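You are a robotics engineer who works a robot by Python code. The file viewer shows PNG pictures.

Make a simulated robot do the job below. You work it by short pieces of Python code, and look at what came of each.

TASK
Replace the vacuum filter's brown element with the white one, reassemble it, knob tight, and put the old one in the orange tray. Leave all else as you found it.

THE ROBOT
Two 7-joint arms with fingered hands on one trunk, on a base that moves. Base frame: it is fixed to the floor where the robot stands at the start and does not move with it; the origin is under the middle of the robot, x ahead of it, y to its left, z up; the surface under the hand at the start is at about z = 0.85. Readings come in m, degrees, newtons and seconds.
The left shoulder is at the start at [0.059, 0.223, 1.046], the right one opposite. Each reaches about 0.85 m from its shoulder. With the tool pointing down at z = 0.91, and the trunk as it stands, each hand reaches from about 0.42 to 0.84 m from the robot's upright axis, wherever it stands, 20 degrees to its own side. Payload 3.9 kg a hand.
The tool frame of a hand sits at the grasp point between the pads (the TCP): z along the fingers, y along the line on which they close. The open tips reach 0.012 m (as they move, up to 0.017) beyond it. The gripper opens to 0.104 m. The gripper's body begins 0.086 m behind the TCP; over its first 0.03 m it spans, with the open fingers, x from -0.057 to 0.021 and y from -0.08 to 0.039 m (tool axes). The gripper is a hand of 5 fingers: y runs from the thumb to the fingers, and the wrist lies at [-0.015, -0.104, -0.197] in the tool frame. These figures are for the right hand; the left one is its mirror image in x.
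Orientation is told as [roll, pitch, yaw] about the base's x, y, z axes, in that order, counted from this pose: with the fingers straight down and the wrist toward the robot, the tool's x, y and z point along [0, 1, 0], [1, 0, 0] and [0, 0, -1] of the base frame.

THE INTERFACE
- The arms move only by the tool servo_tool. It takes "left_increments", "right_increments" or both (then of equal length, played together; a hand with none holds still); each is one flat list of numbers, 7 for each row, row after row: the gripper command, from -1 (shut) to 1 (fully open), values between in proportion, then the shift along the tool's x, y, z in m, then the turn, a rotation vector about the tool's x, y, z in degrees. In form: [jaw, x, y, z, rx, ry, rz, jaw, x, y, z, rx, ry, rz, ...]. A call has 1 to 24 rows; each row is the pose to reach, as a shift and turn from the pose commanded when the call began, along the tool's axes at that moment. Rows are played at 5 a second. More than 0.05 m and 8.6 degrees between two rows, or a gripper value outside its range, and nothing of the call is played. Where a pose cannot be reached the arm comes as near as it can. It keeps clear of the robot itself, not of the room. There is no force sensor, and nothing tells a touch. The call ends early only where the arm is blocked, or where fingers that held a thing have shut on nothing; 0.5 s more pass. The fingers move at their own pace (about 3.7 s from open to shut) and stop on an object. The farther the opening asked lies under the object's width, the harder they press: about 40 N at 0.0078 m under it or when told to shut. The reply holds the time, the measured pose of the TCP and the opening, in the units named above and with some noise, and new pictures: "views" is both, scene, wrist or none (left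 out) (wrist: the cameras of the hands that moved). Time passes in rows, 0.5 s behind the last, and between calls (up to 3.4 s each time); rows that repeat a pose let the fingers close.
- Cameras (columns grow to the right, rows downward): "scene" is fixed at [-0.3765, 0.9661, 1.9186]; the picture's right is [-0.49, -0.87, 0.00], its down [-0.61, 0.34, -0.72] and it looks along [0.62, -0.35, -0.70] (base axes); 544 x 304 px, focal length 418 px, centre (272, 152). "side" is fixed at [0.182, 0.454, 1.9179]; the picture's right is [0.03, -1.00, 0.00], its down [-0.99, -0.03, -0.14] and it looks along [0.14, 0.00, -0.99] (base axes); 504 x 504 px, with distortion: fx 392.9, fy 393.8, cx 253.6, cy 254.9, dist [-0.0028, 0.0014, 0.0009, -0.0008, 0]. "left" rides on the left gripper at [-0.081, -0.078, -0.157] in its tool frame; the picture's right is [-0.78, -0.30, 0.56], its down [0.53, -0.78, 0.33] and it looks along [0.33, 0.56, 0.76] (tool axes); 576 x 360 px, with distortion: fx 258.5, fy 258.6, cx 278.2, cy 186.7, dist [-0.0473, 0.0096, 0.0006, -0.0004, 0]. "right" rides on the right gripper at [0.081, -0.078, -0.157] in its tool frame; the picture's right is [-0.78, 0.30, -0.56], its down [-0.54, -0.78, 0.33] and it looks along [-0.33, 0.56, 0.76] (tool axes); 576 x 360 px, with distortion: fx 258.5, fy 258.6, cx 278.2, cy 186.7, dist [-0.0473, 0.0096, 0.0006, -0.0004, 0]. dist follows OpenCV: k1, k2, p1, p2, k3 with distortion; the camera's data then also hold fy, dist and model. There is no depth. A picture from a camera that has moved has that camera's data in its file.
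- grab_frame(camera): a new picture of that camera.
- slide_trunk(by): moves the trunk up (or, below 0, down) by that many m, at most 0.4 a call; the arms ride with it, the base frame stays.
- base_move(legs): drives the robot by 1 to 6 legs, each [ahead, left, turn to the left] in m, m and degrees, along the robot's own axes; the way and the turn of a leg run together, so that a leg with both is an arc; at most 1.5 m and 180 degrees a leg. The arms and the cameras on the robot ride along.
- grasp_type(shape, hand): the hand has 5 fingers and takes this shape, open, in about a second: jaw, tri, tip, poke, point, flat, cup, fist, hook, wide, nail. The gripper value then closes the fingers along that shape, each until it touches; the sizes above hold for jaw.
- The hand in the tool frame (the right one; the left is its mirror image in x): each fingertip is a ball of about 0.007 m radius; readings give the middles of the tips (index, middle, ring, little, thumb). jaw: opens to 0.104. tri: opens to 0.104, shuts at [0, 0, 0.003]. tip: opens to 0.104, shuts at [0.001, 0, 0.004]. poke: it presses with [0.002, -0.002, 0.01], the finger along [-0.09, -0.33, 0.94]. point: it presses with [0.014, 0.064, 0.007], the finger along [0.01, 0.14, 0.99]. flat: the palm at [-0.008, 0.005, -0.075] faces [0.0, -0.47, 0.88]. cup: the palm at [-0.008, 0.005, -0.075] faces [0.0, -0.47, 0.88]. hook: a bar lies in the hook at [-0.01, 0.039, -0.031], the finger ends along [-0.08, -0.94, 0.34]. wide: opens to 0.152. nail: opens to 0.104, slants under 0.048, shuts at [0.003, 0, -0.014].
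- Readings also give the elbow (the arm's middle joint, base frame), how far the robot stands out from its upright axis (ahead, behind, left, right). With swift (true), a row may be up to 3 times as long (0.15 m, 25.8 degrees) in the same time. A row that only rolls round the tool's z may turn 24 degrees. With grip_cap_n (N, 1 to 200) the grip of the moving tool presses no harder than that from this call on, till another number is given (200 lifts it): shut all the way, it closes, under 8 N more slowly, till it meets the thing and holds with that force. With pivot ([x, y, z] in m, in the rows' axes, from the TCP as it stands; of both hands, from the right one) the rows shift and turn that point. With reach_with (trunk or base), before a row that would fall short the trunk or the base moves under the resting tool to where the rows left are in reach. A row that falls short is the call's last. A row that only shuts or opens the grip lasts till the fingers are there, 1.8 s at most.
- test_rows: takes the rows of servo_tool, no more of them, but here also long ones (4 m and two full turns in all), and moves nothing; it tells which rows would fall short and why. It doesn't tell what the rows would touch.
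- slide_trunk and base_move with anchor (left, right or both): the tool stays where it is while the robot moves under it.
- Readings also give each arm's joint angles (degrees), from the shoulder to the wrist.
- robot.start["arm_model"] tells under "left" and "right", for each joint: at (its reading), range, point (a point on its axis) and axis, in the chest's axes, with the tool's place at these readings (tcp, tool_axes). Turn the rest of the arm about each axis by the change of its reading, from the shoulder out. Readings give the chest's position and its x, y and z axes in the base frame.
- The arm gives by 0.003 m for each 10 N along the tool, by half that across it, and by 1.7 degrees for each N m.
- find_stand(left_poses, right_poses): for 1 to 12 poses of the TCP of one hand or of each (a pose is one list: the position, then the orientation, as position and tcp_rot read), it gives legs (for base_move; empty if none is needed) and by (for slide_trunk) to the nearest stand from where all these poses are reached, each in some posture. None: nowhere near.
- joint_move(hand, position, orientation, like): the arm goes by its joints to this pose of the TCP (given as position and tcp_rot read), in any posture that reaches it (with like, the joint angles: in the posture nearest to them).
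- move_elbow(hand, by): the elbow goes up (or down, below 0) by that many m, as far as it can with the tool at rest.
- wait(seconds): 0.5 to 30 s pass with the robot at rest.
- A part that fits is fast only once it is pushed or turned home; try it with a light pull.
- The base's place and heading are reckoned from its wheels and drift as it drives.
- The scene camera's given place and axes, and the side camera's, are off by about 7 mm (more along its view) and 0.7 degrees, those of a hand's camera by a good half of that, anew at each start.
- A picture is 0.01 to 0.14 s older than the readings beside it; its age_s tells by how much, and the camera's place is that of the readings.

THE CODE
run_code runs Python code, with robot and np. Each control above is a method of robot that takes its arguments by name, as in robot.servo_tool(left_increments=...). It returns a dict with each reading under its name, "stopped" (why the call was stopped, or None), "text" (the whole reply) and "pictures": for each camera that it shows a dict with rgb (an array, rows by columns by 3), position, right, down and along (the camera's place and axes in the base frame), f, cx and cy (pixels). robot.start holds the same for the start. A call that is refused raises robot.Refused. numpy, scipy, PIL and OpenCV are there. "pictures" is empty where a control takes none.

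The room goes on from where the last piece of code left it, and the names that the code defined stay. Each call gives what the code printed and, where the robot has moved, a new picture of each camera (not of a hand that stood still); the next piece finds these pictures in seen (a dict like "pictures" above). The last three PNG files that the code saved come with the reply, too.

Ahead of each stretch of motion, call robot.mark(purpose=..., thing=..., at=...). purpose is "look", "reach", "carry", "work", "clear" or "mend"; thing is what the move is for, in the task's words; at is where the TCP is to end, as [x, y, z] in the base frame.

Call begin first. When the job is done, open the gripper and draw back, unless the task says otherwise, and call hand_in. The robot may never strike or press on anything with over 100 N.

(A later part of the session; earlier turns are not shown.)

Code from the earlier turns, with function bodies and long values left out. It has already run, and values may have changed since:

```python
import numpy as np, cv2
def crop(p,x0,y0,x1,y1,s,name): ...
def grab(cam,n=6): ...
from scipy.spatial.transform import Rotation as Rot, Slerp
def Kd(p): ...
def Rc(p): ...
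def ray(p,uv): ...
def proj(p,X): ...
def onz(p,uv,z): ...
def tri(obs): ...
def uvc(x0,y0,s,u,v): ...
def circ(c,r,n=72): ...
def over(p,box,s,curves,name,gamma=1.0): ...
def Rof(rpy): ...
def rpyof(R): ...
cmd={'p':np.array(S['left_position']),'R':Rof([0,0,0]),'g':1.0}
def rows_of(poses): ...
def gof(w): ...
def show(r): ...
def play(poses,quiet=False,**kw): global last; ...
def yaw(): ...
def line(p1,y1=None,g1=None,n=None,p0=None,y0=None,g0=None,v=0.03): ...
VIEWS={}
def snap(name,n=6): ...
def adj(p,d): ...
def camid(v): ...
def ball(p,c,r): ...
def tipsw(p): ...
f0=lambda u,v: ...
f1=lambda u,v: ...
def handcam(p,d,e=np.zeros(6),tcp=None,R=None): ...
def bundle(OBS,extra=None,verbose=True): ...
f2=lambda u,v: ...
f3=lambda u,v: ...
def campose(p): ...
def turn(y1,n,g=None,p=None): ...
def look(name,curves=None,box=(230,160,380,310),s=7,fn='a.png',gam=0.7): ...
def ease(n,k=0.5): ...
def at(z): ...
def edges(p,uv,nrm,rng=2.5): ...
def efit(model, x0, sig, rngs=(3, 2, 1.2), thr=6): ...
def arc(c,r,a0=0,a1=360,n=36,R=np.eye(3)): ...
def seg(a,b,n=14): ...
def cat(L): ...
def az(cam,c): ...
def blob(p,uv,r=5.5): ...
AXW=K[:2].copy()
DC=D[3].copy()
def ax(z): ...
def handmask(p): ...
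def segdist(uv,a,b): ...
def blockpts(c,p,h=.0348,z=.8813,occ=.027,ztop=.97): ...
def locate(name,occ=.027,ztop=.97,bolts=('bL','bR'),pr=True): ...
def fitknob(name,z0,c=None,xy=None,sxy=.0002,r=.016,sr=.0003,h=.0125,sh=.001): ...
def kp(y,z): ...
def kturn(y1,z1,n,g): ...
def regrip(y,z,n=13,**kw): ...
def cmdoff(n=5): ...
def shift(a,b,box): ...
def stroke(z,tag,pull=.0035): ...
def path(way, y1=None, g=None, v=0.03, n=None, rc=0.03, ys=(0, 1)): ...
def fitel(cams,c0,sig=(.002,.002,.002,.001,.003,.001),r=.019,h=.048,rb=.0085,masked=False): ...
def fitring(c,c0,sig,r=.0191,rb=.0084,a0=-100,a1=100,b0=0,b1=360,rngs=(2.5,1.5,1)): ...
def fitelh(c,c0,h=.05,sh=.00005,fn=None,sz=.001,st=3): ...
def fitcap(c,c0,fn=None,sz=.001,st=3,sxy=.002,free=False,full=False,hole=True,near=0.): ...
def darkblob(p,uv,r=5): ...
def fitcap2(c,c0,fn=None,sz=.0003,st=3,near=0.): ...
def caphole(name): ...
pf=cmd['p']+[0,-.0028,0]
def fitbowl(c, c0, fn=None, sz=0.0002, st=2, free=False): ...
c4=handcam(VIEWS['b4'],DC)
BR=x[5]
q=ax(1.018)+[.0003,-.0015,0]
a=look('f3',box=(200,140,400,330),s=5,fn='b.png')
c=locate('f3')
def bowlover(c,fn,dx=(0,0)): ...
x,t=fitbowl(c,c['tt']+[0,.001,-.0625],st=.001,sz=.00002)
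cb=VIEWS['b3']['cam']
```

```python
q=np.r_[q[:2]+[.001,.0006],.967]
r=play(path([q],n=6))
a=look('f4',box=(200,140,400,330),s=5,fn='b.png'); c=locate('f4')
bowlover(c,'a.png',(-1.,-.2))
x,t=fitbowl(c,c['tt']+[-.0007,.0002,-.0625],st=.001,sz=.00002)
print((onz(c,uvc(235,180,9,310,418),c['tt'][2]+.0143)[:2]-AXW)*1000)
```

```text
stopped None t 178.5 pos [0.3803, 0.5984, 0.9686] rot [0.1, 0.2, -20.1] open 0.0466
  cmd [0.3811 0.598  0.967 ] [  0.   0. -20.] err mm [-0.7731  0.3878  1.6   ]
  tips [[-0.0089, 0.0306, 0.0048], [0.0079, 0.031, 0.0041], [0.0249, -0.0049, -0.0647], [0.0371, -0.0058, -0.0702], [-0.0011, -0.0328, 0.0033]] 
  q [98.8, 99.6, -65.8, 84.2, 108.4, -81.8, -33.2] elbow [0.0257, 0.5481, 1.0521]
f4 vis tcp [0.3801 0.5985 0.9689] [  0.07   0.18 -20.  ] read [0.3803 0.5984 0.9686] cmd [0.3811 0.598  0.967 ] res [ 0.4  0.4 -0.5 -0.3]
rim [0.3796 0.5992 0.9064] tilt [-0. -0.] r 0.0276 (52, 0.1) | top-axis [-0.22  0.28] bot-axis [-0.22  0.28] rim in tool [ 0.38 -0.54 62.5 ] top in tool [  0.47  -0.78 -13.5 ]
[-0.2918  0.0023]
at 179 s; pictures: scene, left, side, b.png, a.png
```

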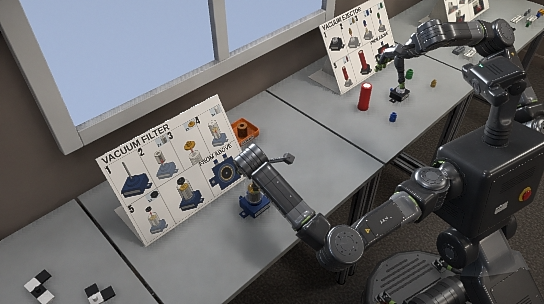

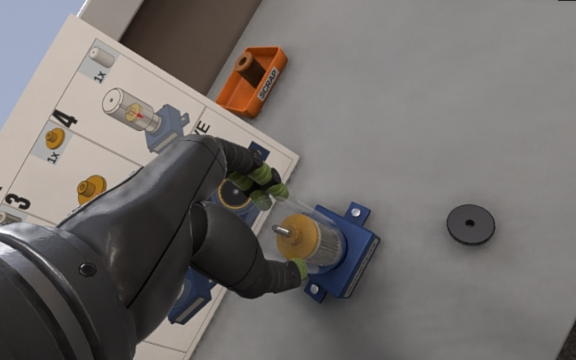

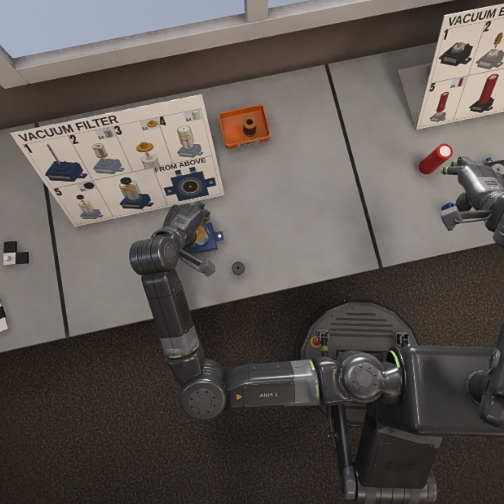

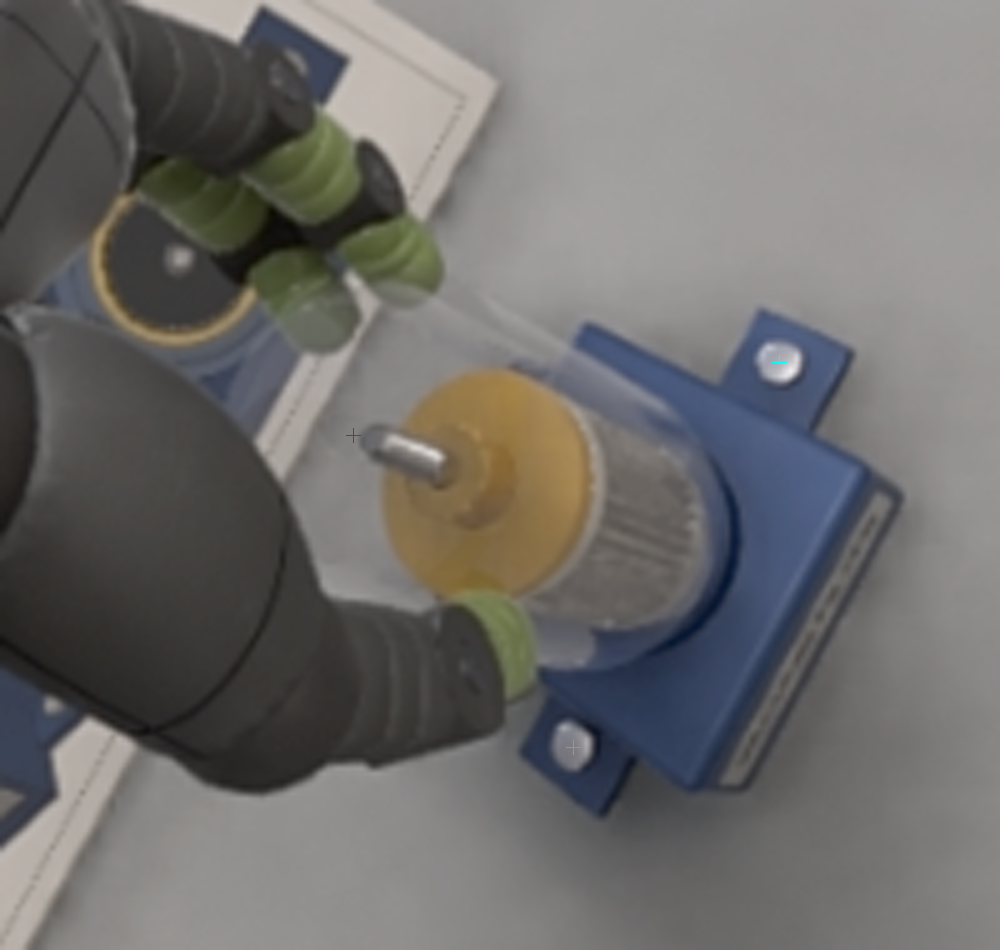

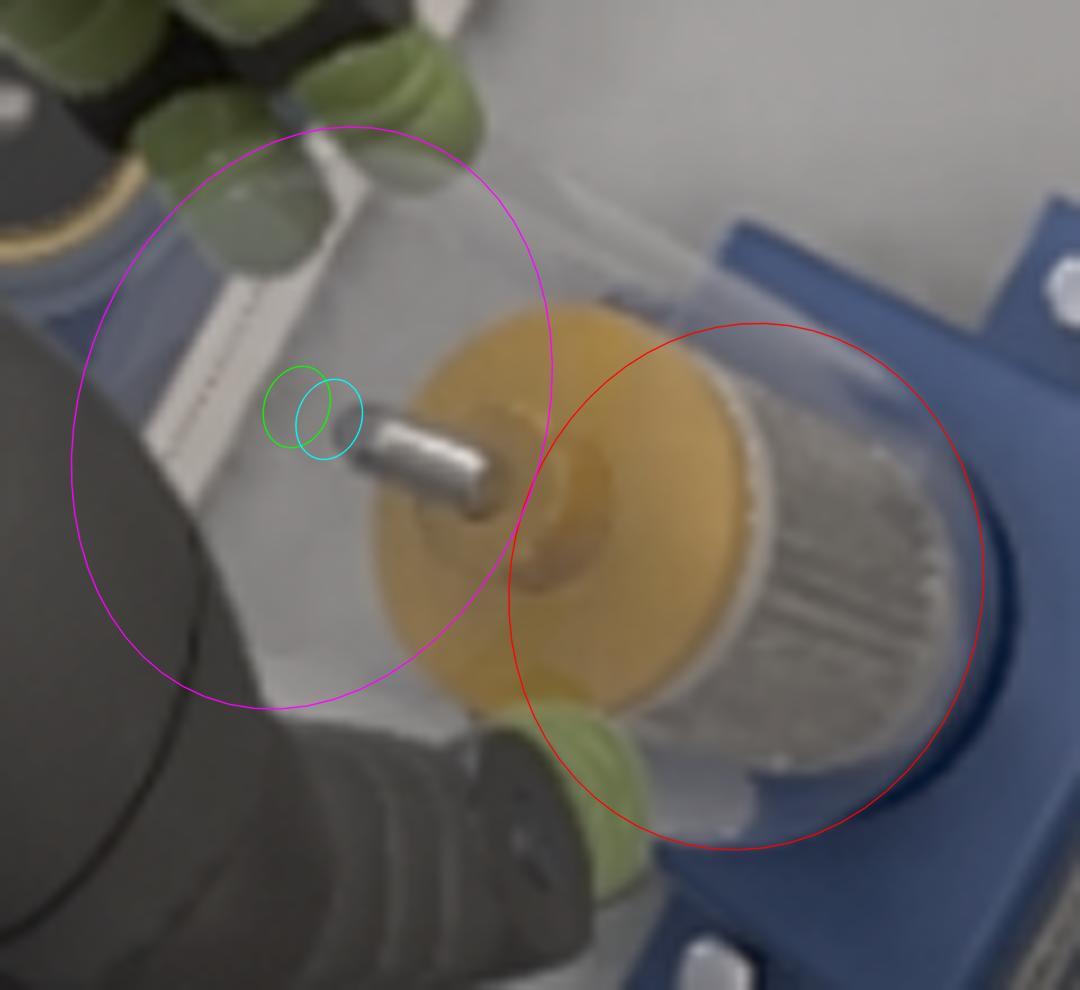

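```python
q=q+[.0002,0,0]
r=play([(-1,np.r_[q[:2],z],cmd['R']) for z in (.9645,.962,.959,.956)])
look('f5',box=(235,180,355,290),s=8,fn='b.png'); c=locate('f5')
x,t=fitbowl(c,c['tt']+[-.0004,.0005,-.0625],st=.001,sz=.00002)
if c['tt'][2]<.9582 and np.linalg.norm(x[:2]-AXW)<.0013:
    r=play([(-1,np.r_[q[:2],z],cmd['R']) for z in (.953,.950,.947,.944,.9415)])
    look('f6',box=(235,180,355,290),s=8,fn='c.png'); c=locate('f6',bolts=('bR',))
    x,t=fitbowl(c,c['tt']+[-.0004,.0005,-.0625],st=.001,sz=.00002); bowlover(c,'a.png',(-.7,0))
```

```text
stopped None t 179.6 pos [0.3815, 0.5987, 0.9563] rot [0.1, 0.1, -20.1] open 0.0466
  cmd [0.3813 0.598  0.956 ] [  0.   0. -20.] err mm [0.2269 0.6878 0.3   ]
  tips [[-0.0089, 0.0306, 0.0048], [0.0079, 0.031, 0.0041], [0.0249, -0.0049, -0.0647], [0.0371, -0.0058, -0.0702], [-0.0011, -0.0328, 0.0033]] 
  q [97.9, 100.5, -67.5, 84.9, 109.3, -79.6, -34.0] elbow [0.0179, 0.5468, 1.0513]
f5 vis tcp [0.3802 0.599  0.9573] [  0.06   0.09 -19.97] read [0.3815 0.5987 0.9563] cmd [0.3813 0.598  0.956 ] res [ 0.4  0.7 -0.4 -0.6]
rim [0.379  0.5997 0.8948] tilt [0. 0.] r 0.0276 (48, 0.13) | top-axis [-0.78  0.81] bot-axis [-0.78  0.81] rim in tool [ 0.23 -1.29 62.5 ] top in tool [  0.3   -1.42 -13.5 ]
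stopped None t 180.9 pos [0.3811, 0.598, 0.9452] rot [0.3, 0.1, -20.0] open 0.0466
  cmd [0.3813 0.598  0.9415] [  0.   0. -20.] err mm [-0.1731 -0.0122  3.7   ]
  tips [[-0.0089, 0.0306, 0.0048], [0.0074, 0.0311, 0.0027], [0.0249, -0.0049, -0.0647], [0.0371, -0.0058, -0.0702], [-0.0011, -0.0328, 0.0033]] 
  q [97.0, 101.2, -69.1, 85.6, 110.0, -77.0, -34.7] elbow [0.0188, 0.549, 1.0544]
f6 vis tcp [0.3812 0.5978 0.9452] [  0.3   0.1 -20. ] read [0.3811 0.598  0.9452] cmd [0.3813 0.598  0.9415] res [ 0. -0.]
rim [0.3816 0.5987 0.8827] tilt [0. 0.] r 0.0276 (48, 0.08) | top-axis [ 1.8  -0.17] bot-axis [ 1.8  -0.17] rim in tool [ 0.67  0.19 62.5 ] top in tool [  1.06   0.06 -13.49]
at 181 s; pictures: scene, left, side, b.png, c.png, a.png
```

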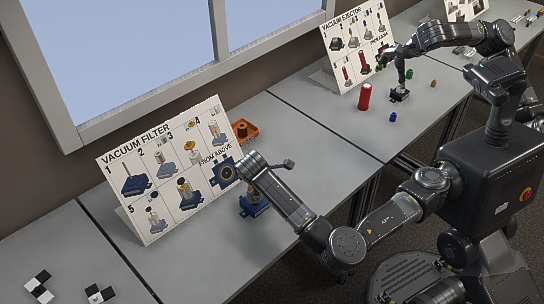

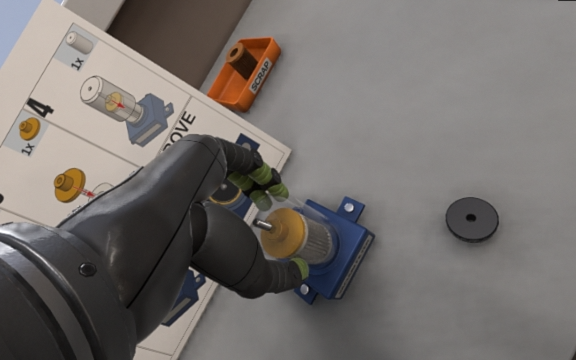

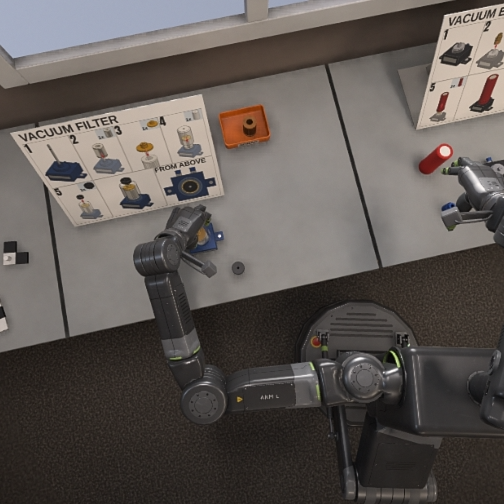

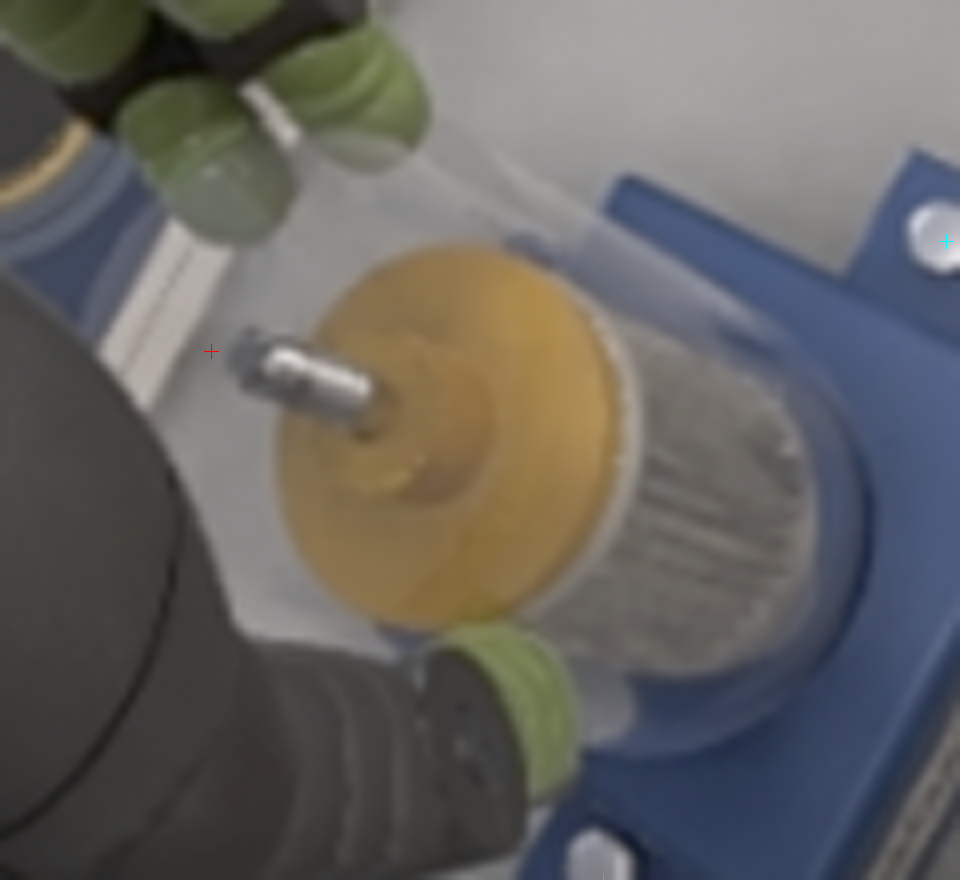

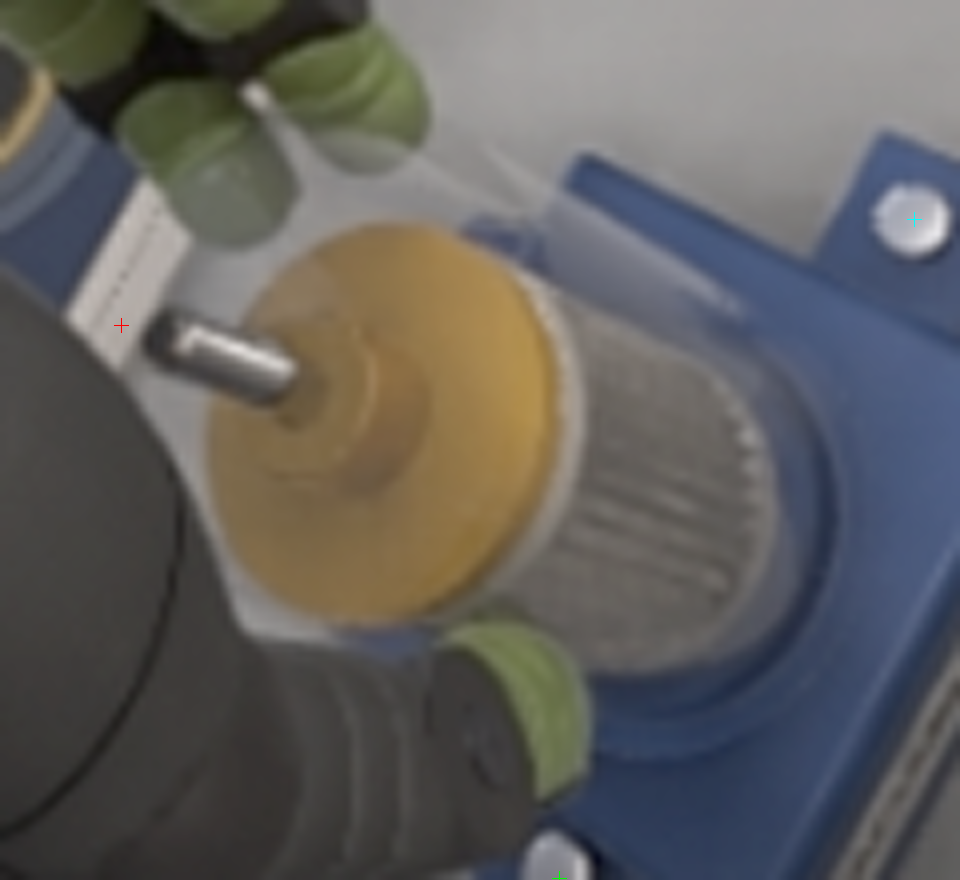

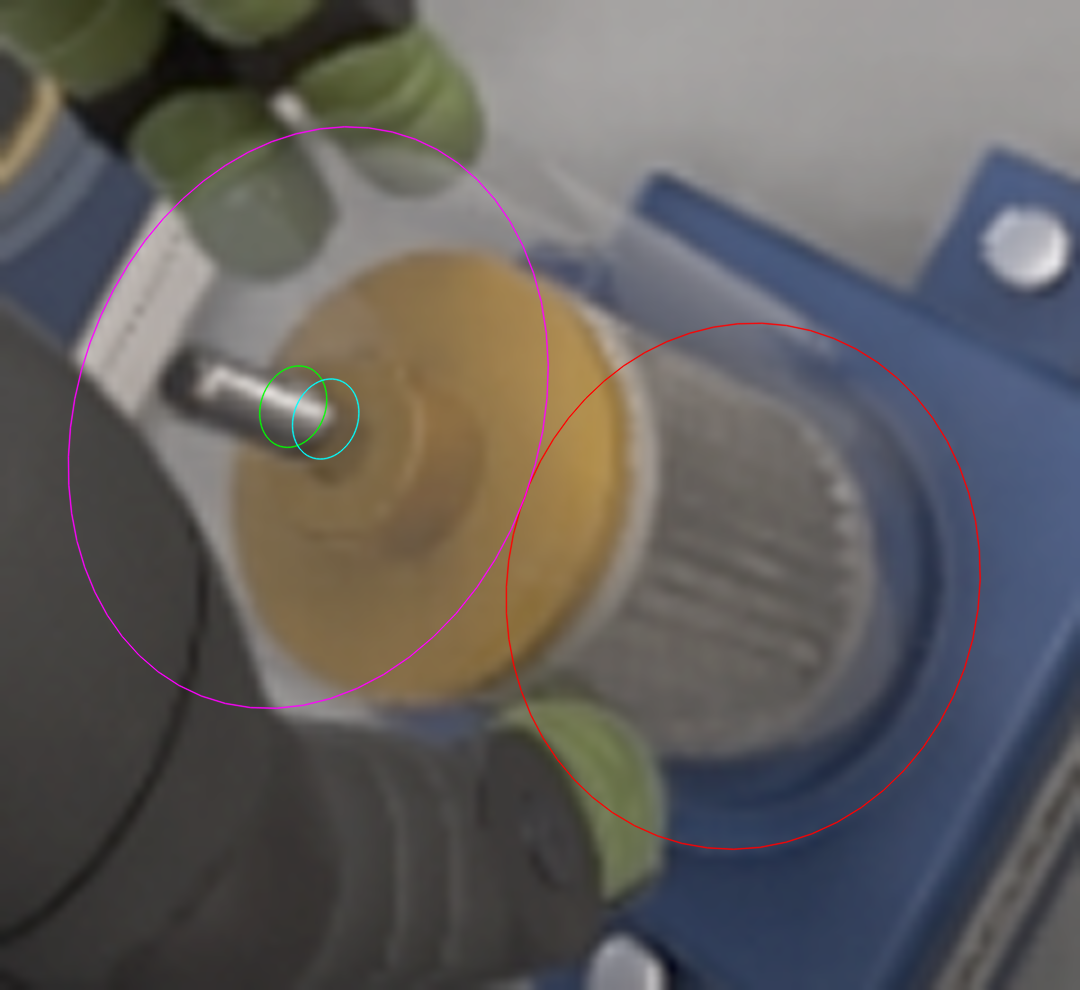

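```python
robot.mark(purpose='clear',thing='bowl',at=list(ax(1.0)))
r=play([(gof(.07),cmd['p'],cmd['R'])])
look('f7',box=(235,180,365,300),s=8,fn='a.png'); c=locate('f7',bolts=('bR',))
def fitrim(c,fn=None):
    c=dict(c); c['mask']=handmask(c); a=az(c,ax(.88))
    def model(x): return [(c,c)+cat([arc(x[:3],BR,a-45,a+60,36)])]
    x,q=efit(model,ax(.8822),[.0002,.0002,.003],rngs=(1.5,1.,.8),thr=1.5); print('rim',x,q)
    if fn: over(c,(290,200,370,290),12,[circ(x,BR)],fn,.6)
fitrim(c,'b.png'); cb=locate('b2',bolts=('bR',)); fitrim(cb,'c.png')
```

```text
stopped None t 182.6 pos [0.3838, 0.5984, 0.9416] rot [0.0, 0.1, -20.0] open 0.0694
  cmd [0.3813 0.598  0.9415] [  0.   0. -20.] err mm [2.5269 0.3878 0.1   ]
  tips [[-0.0087, 0.0416, 0.0039], [0.0076, 0.0421, 0.0028], [0.0244, -0.0074, -0.0559], [0.0372, -0.0072, -0.0637], [-0.0001, -0.043, 0.0031]] 
  q [96.9, 101.3, -69.5, 85.8, 110.1, -76.6, -34.8] elbow [0.016, 0.547, 1.0547]
f7 vis tcp [0.3824 0.5981 0.9409] [ -0.01   0.12 -20.01] read [0.3838 0.5984 0.9416] cmd [0.3813 0.598  0.9415] res [0.1 0.1]
rim [0.3798 0.5989 0.8848] (29, 0.08)
b2 vis tcp [0.3789 0.5985 0.9452] [ -0.2    0.11 -20.  ] read [0.3793 0.5981 0.9454] cmd [0.3806 0.5989 0.944 ] res [0. 0.]
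rim [0.3798 0.5989 0.8837] (28, 0.1)
at 183 s; pictures: scene, left, side, a.png, b.png, c.png
```

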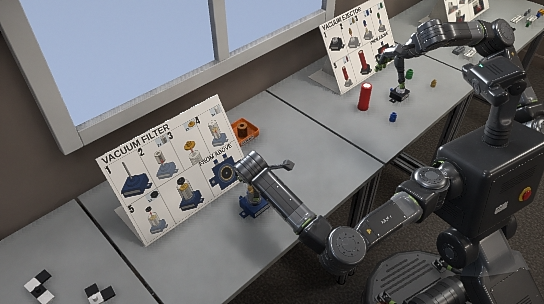

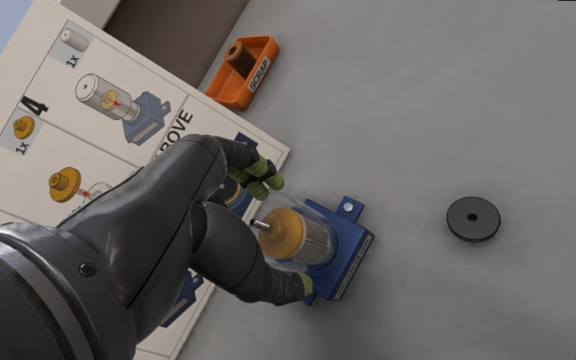

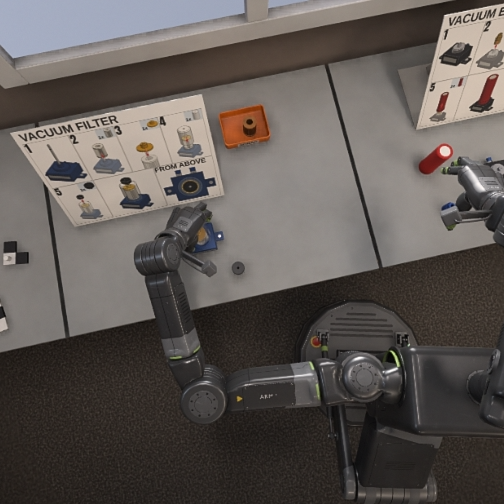

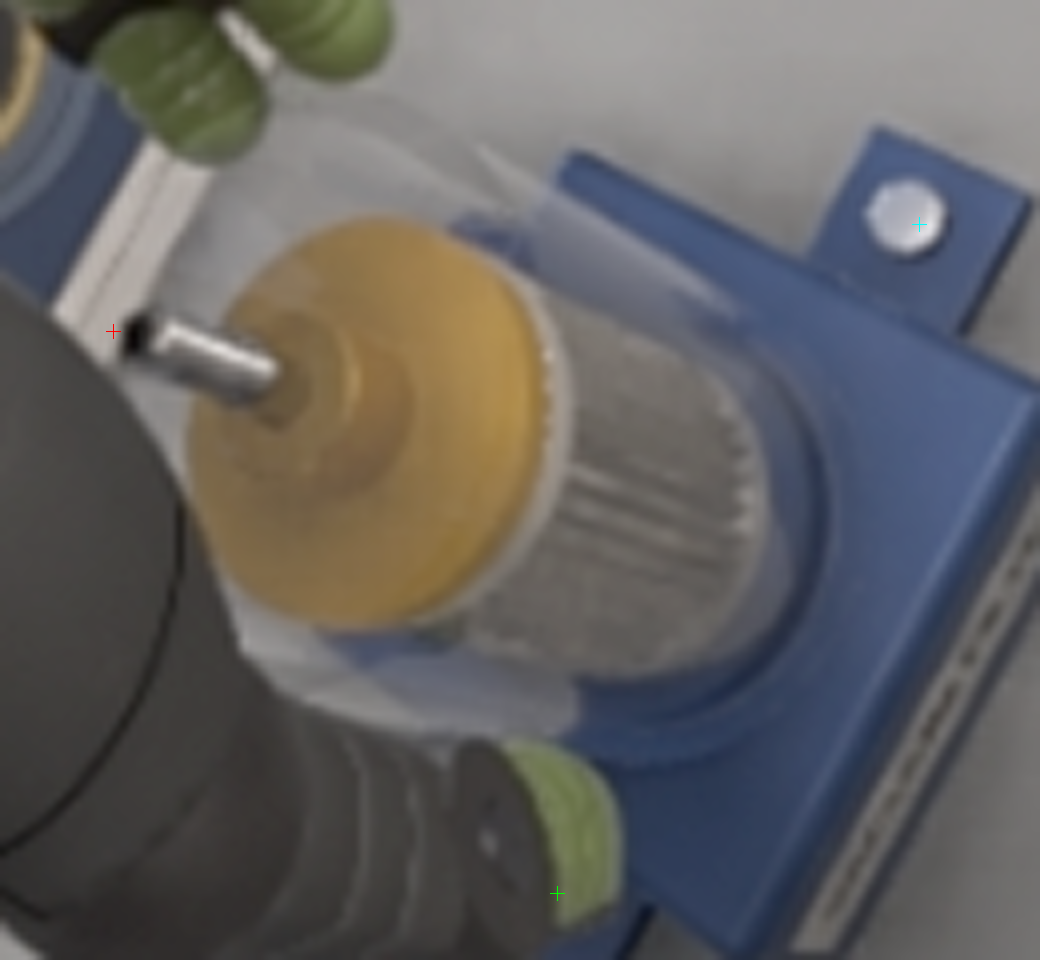

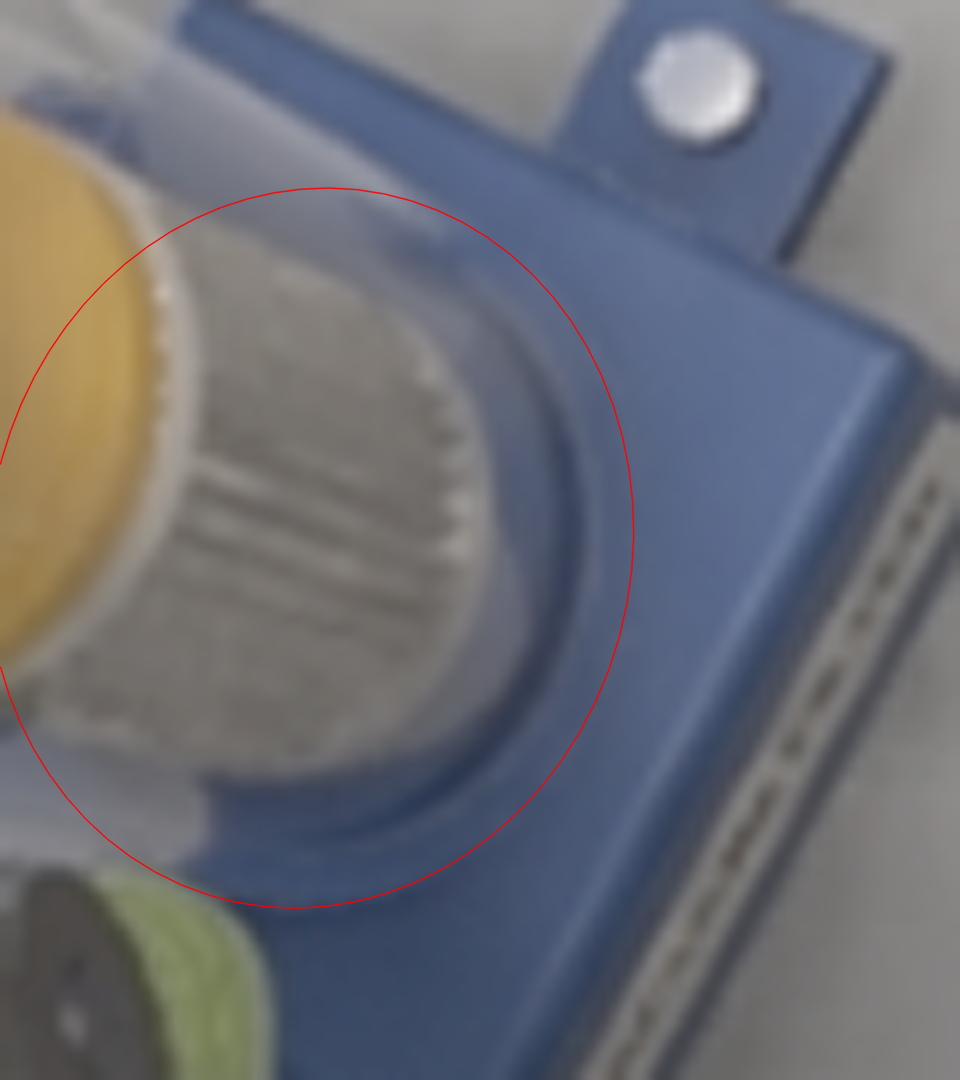

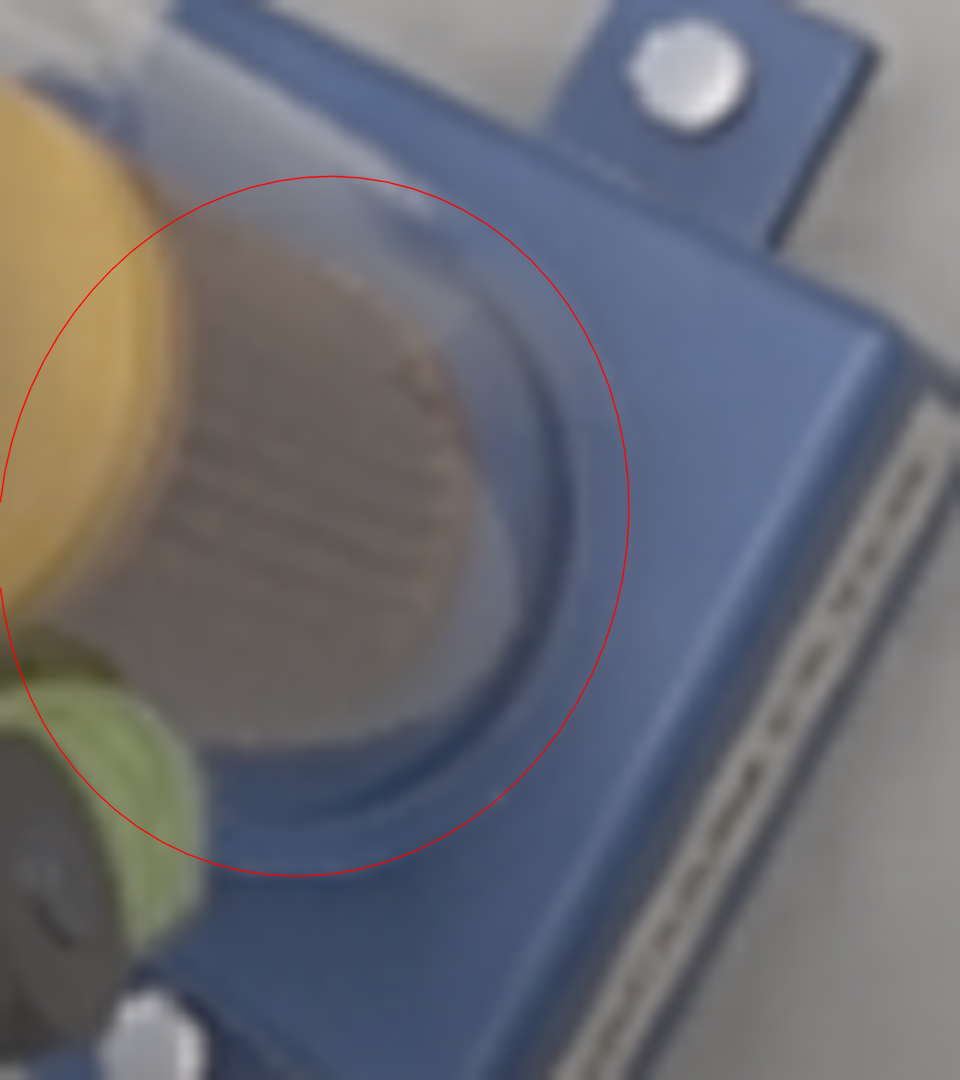

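```python
kn=np.array([0.3044,0.4988,0.8683])
robot.mark(purpose='reach',thing='knob',at=list(kn))
p0=cmd['p']
ps=path([[p0[0],p0[1],1.03],[kn[0],kn[1],1.0],kn],y1=30,g=lambda s:gof(.07) if s<.2 else gof(.052),rc=[.035,.05],n=15)
t=robot.test_rows(left_increments=rows_of(ps)); assert t['text'].startswith('every'),t['text']
r=play(ps)
a=look('n1',box=(200,140,400,320),s=5)
k=fitknob('n1',.8713,c=a,xy=kn[:2],sxy=.002,r=.01623,sr=.00003,h=.0129,sh=.0002); print(a['Rt'].T@(k[:3]-a['tt'])*1000)
over(a,(80,80,200,190),9,[circ(ax(.976),.003),circ(ax(.9575),.0276),circ(ax(.9445),.0195)],'c.png',.8)
```

```text
stopped None t 186.0 pos [0.3048, 0.4987, 0.8688] rot [-0.2, -0.1, 30.1] open 0.0523
  cmd [0.3044 0.4988 0.8683] [ 0.  0. 30.] err mm [ 0.4 -0.1  0.5]
  tips [[-0.0093, 0.0334, 0.0045], [0.0078, 0.0331, 0.0039], [0.0244, -0.0074, -0.0559], [0.037, -0.0084, -0.0613], [0.0, -0.0344, 0.0019]] 
  q [97.4, 121.2, -82.3, 135.4, 67.5, -66.8, 49.5] elbow [-0.0912, 0.5118, 1.0525]
n1 knob [0.3046 0.4975 0.8715 0.0162 0.013  0.0032] (62, 0.1)
[-0.9697 -0.822  -2.6847]
at 186 s; pictures: scene, left, side, a.png, c.png
```

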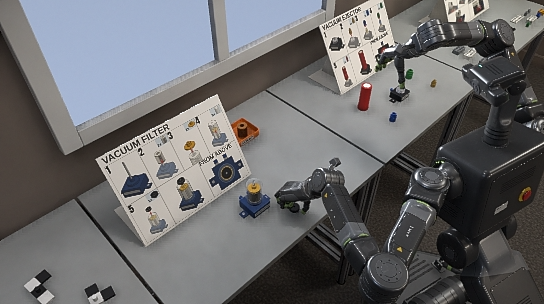

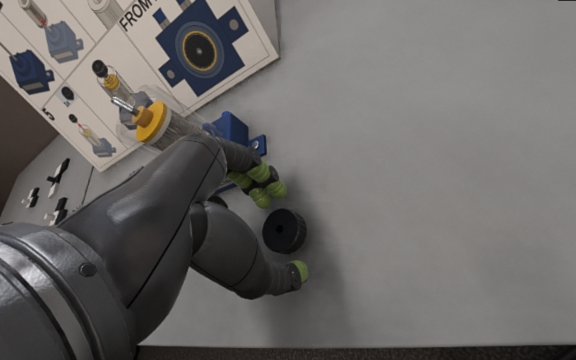

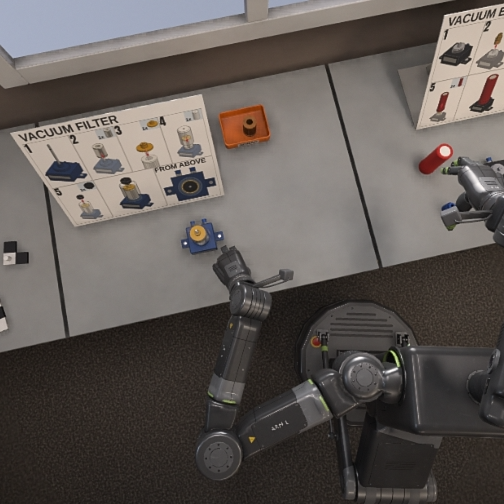

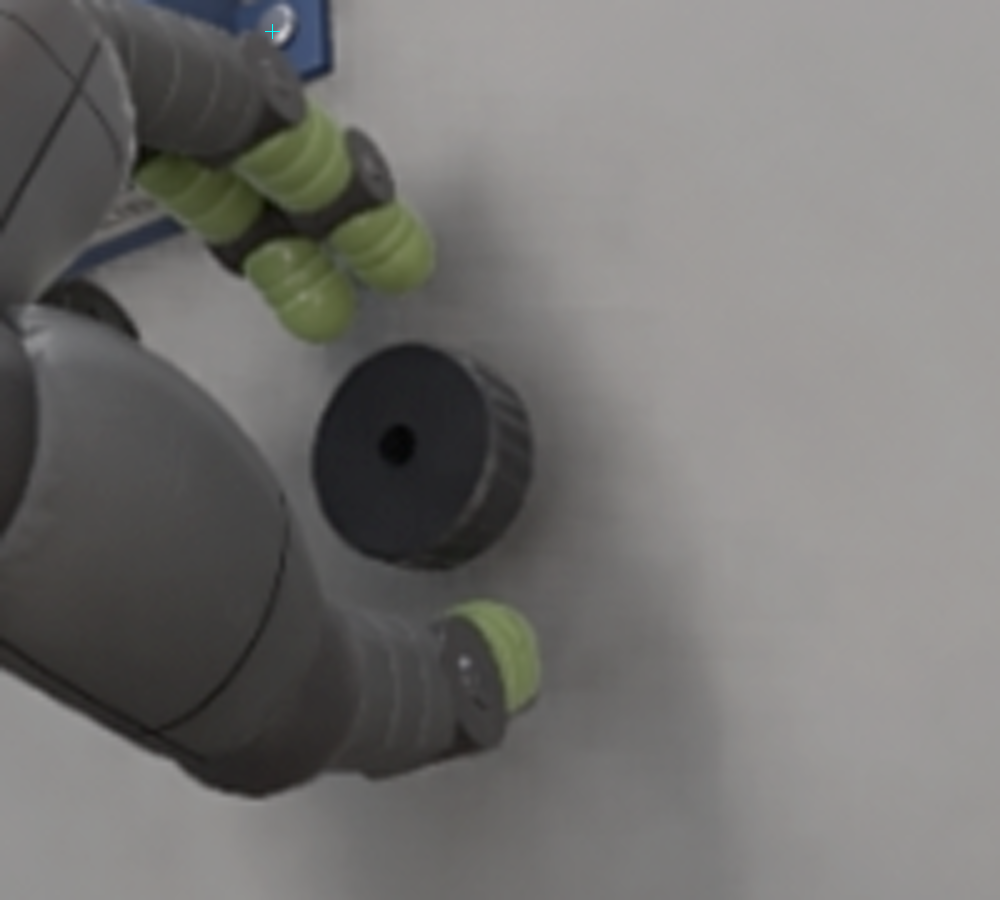

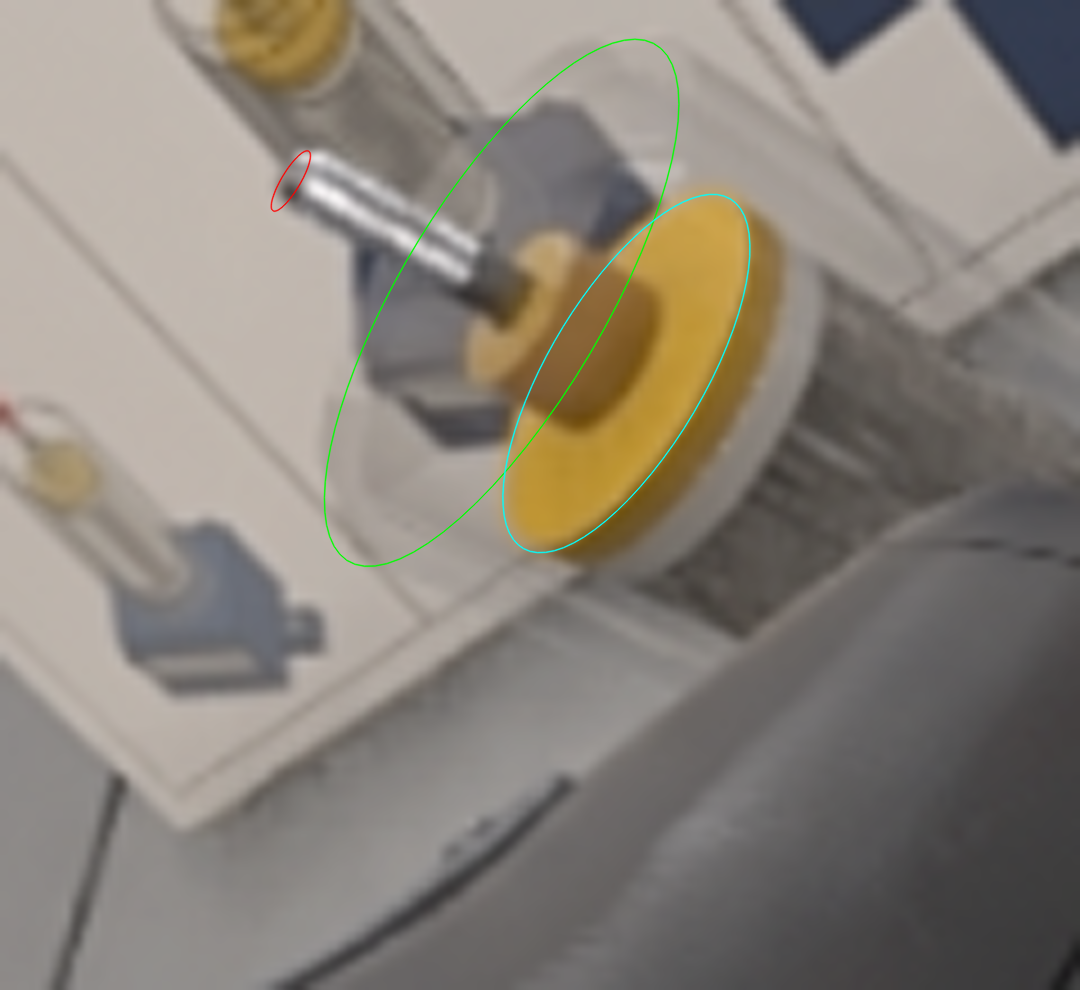

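```python
r=play([(-1,cmd['p'],cmd['R'])],grip_cap_n=20)
a=look('n2',box=(200,140,400,320),s=4,fn='b.png')
def fitknobt(c,c0,fn=None,sz=.0002,st=3):
    c=dict(c); c['mask']=handmask(c); a=az(c,np.array(c0))
    def model(x):
        R=Rot.from_rotvec([x[3],x[4],0]).as_matrix()
        return [(c,c)+cat([arc(x[:3],.01623,a+100,a+250,30,R),arc(x[:3]-R@[0,0,.0129],.01623,a-5,a+80,16,R),arc(x[:3],.00312,n=16,R=R)])]
    x,q=efit(model,[*c0,0,0],[.002,.002,sz,np.radians(st),np.radians(st)]); R=Rot.from_rotvec([x[3],x[4],0]).as_matrix(); b=x[:3]-R@[0,0,.02]
    print('knob top',x[:3],'tilt',np.degrees(x[3:5]).round(2),q,'| top-axis',((x[:2]-AXW)*1000).round(2),'bot-axis',((b[:2]-AXW)*1000).round(2),'top in tool',(c['Rt'].T@(x[:3]-c['tt'])*1000).round(2))
    if fn: over(c,(245,188,330,270),11,[arc(x[:3],.01623,0,359.9,60,R)[0],arc(x[:3]-R@[0,0,.0129],.01623,0,359.9,60,R)[0],arc(x[:3],.0031,0,359.9,60,R)[0]],fn,.6)
    return x,b
k,b=fitknobt(a,k[:3]); ko=a['Rt'].T@(k[:3]-a['tt'])
assert .018<r['left_opening']<.03 and np.abs(np.degrees(k[3:5])).max()<4
q=ax(.998)-Rof([0,0,130])@np.r_[ko[:2],0]
robot.mark(purpose='carry',thing='knob',at=list(ax(.983)))
ps=path([[kn[0],kn[1],1.01],q+[0,0,.03],q],y1=130,rc=[.05,.022],n=17)
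t=robot.test_rows(left_increments=rows_of(ps)); assert t['text'].startswith('every'),t['text']
r=play(ps)
a=look('n3',fn='c.png',s=6); c=locate('n3')
k,b=fitknobt(c,c['tt']+c['Rt']@ko,'a.png',sz=.00003)
```

```text
stopped None t 188.0 pos [0.3047, 0.4986, 0.8688] rot [-0.1, 0.0, 30.0] open 0.0268
  cmd [0.3044 0.4988 0.8683] [ 0.  0. 30.] err mm [ 0.3 -0.2  0.5]
  tips [[-0.0097, 0.0212, 0.0041], [0.0088, 0.0204, 0.0039], [0.0245, -0.0063, -0.0603], [0.0358, -0.0085, -0.0665], [-0.0001, -0.0209, 0.0031]] 
  q [97.3, 121.2, -82.3, 135.4, 67.5, -66.7, 49.4] elbow [-0.0902, 0.5132, 1.0534]
knob top [0.3064 0.4987 0.8716] tilt [-0.06 -0.38] (44, 0.1) | top-axis [ -73.35 -100.18] bot-axis [ -73.21 -100.21] top in tool [-0.76  1.56 -2.81]
stopped None t 192.3 pos [0.3784, 0.5969, 0.9979] rot [0.1, 0.0, 129.8] open 0.0249
  cmd [0.3802 0.5972 0.998 ] [  0.   0. 130.] err mm [-1.7946 -0.3306 -0.1   ]
  tips [[-0.0082, 0.0206, 0.0039], [0.0088, 0.0204, 0.0039], [0.0264, -0.0044, -0.0643], [0.0367, -0.0063, -0.0704], [0.0001, -0.0199, 0.0031]] 
  q [-5.1, 129.1, 2.6, 84.9, 100.1, -102.8, 126.7] elbow [0.1347, 0.4766, 1.2385]
n3 vis tcp [0.3785 0.5965 0.9976] [  0.09  -0.02 129.89] read [0.3784 0.5969 0.9979] cmd [0.3802 0.5972 0.998 ] res [-0.6  0.1  0.6 -0.1]
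knob top [0.3783 0.5982 1.0004] tilt [0.48 0.04] (45, 0.14) | top-axis [-1.48 -0.73] bot-axis [-1.49 -0.56] top in tool [-0.9   1.42 -2.81]
at 192 s; pictures: scene, left, side, b.png, c.png, a.png
```

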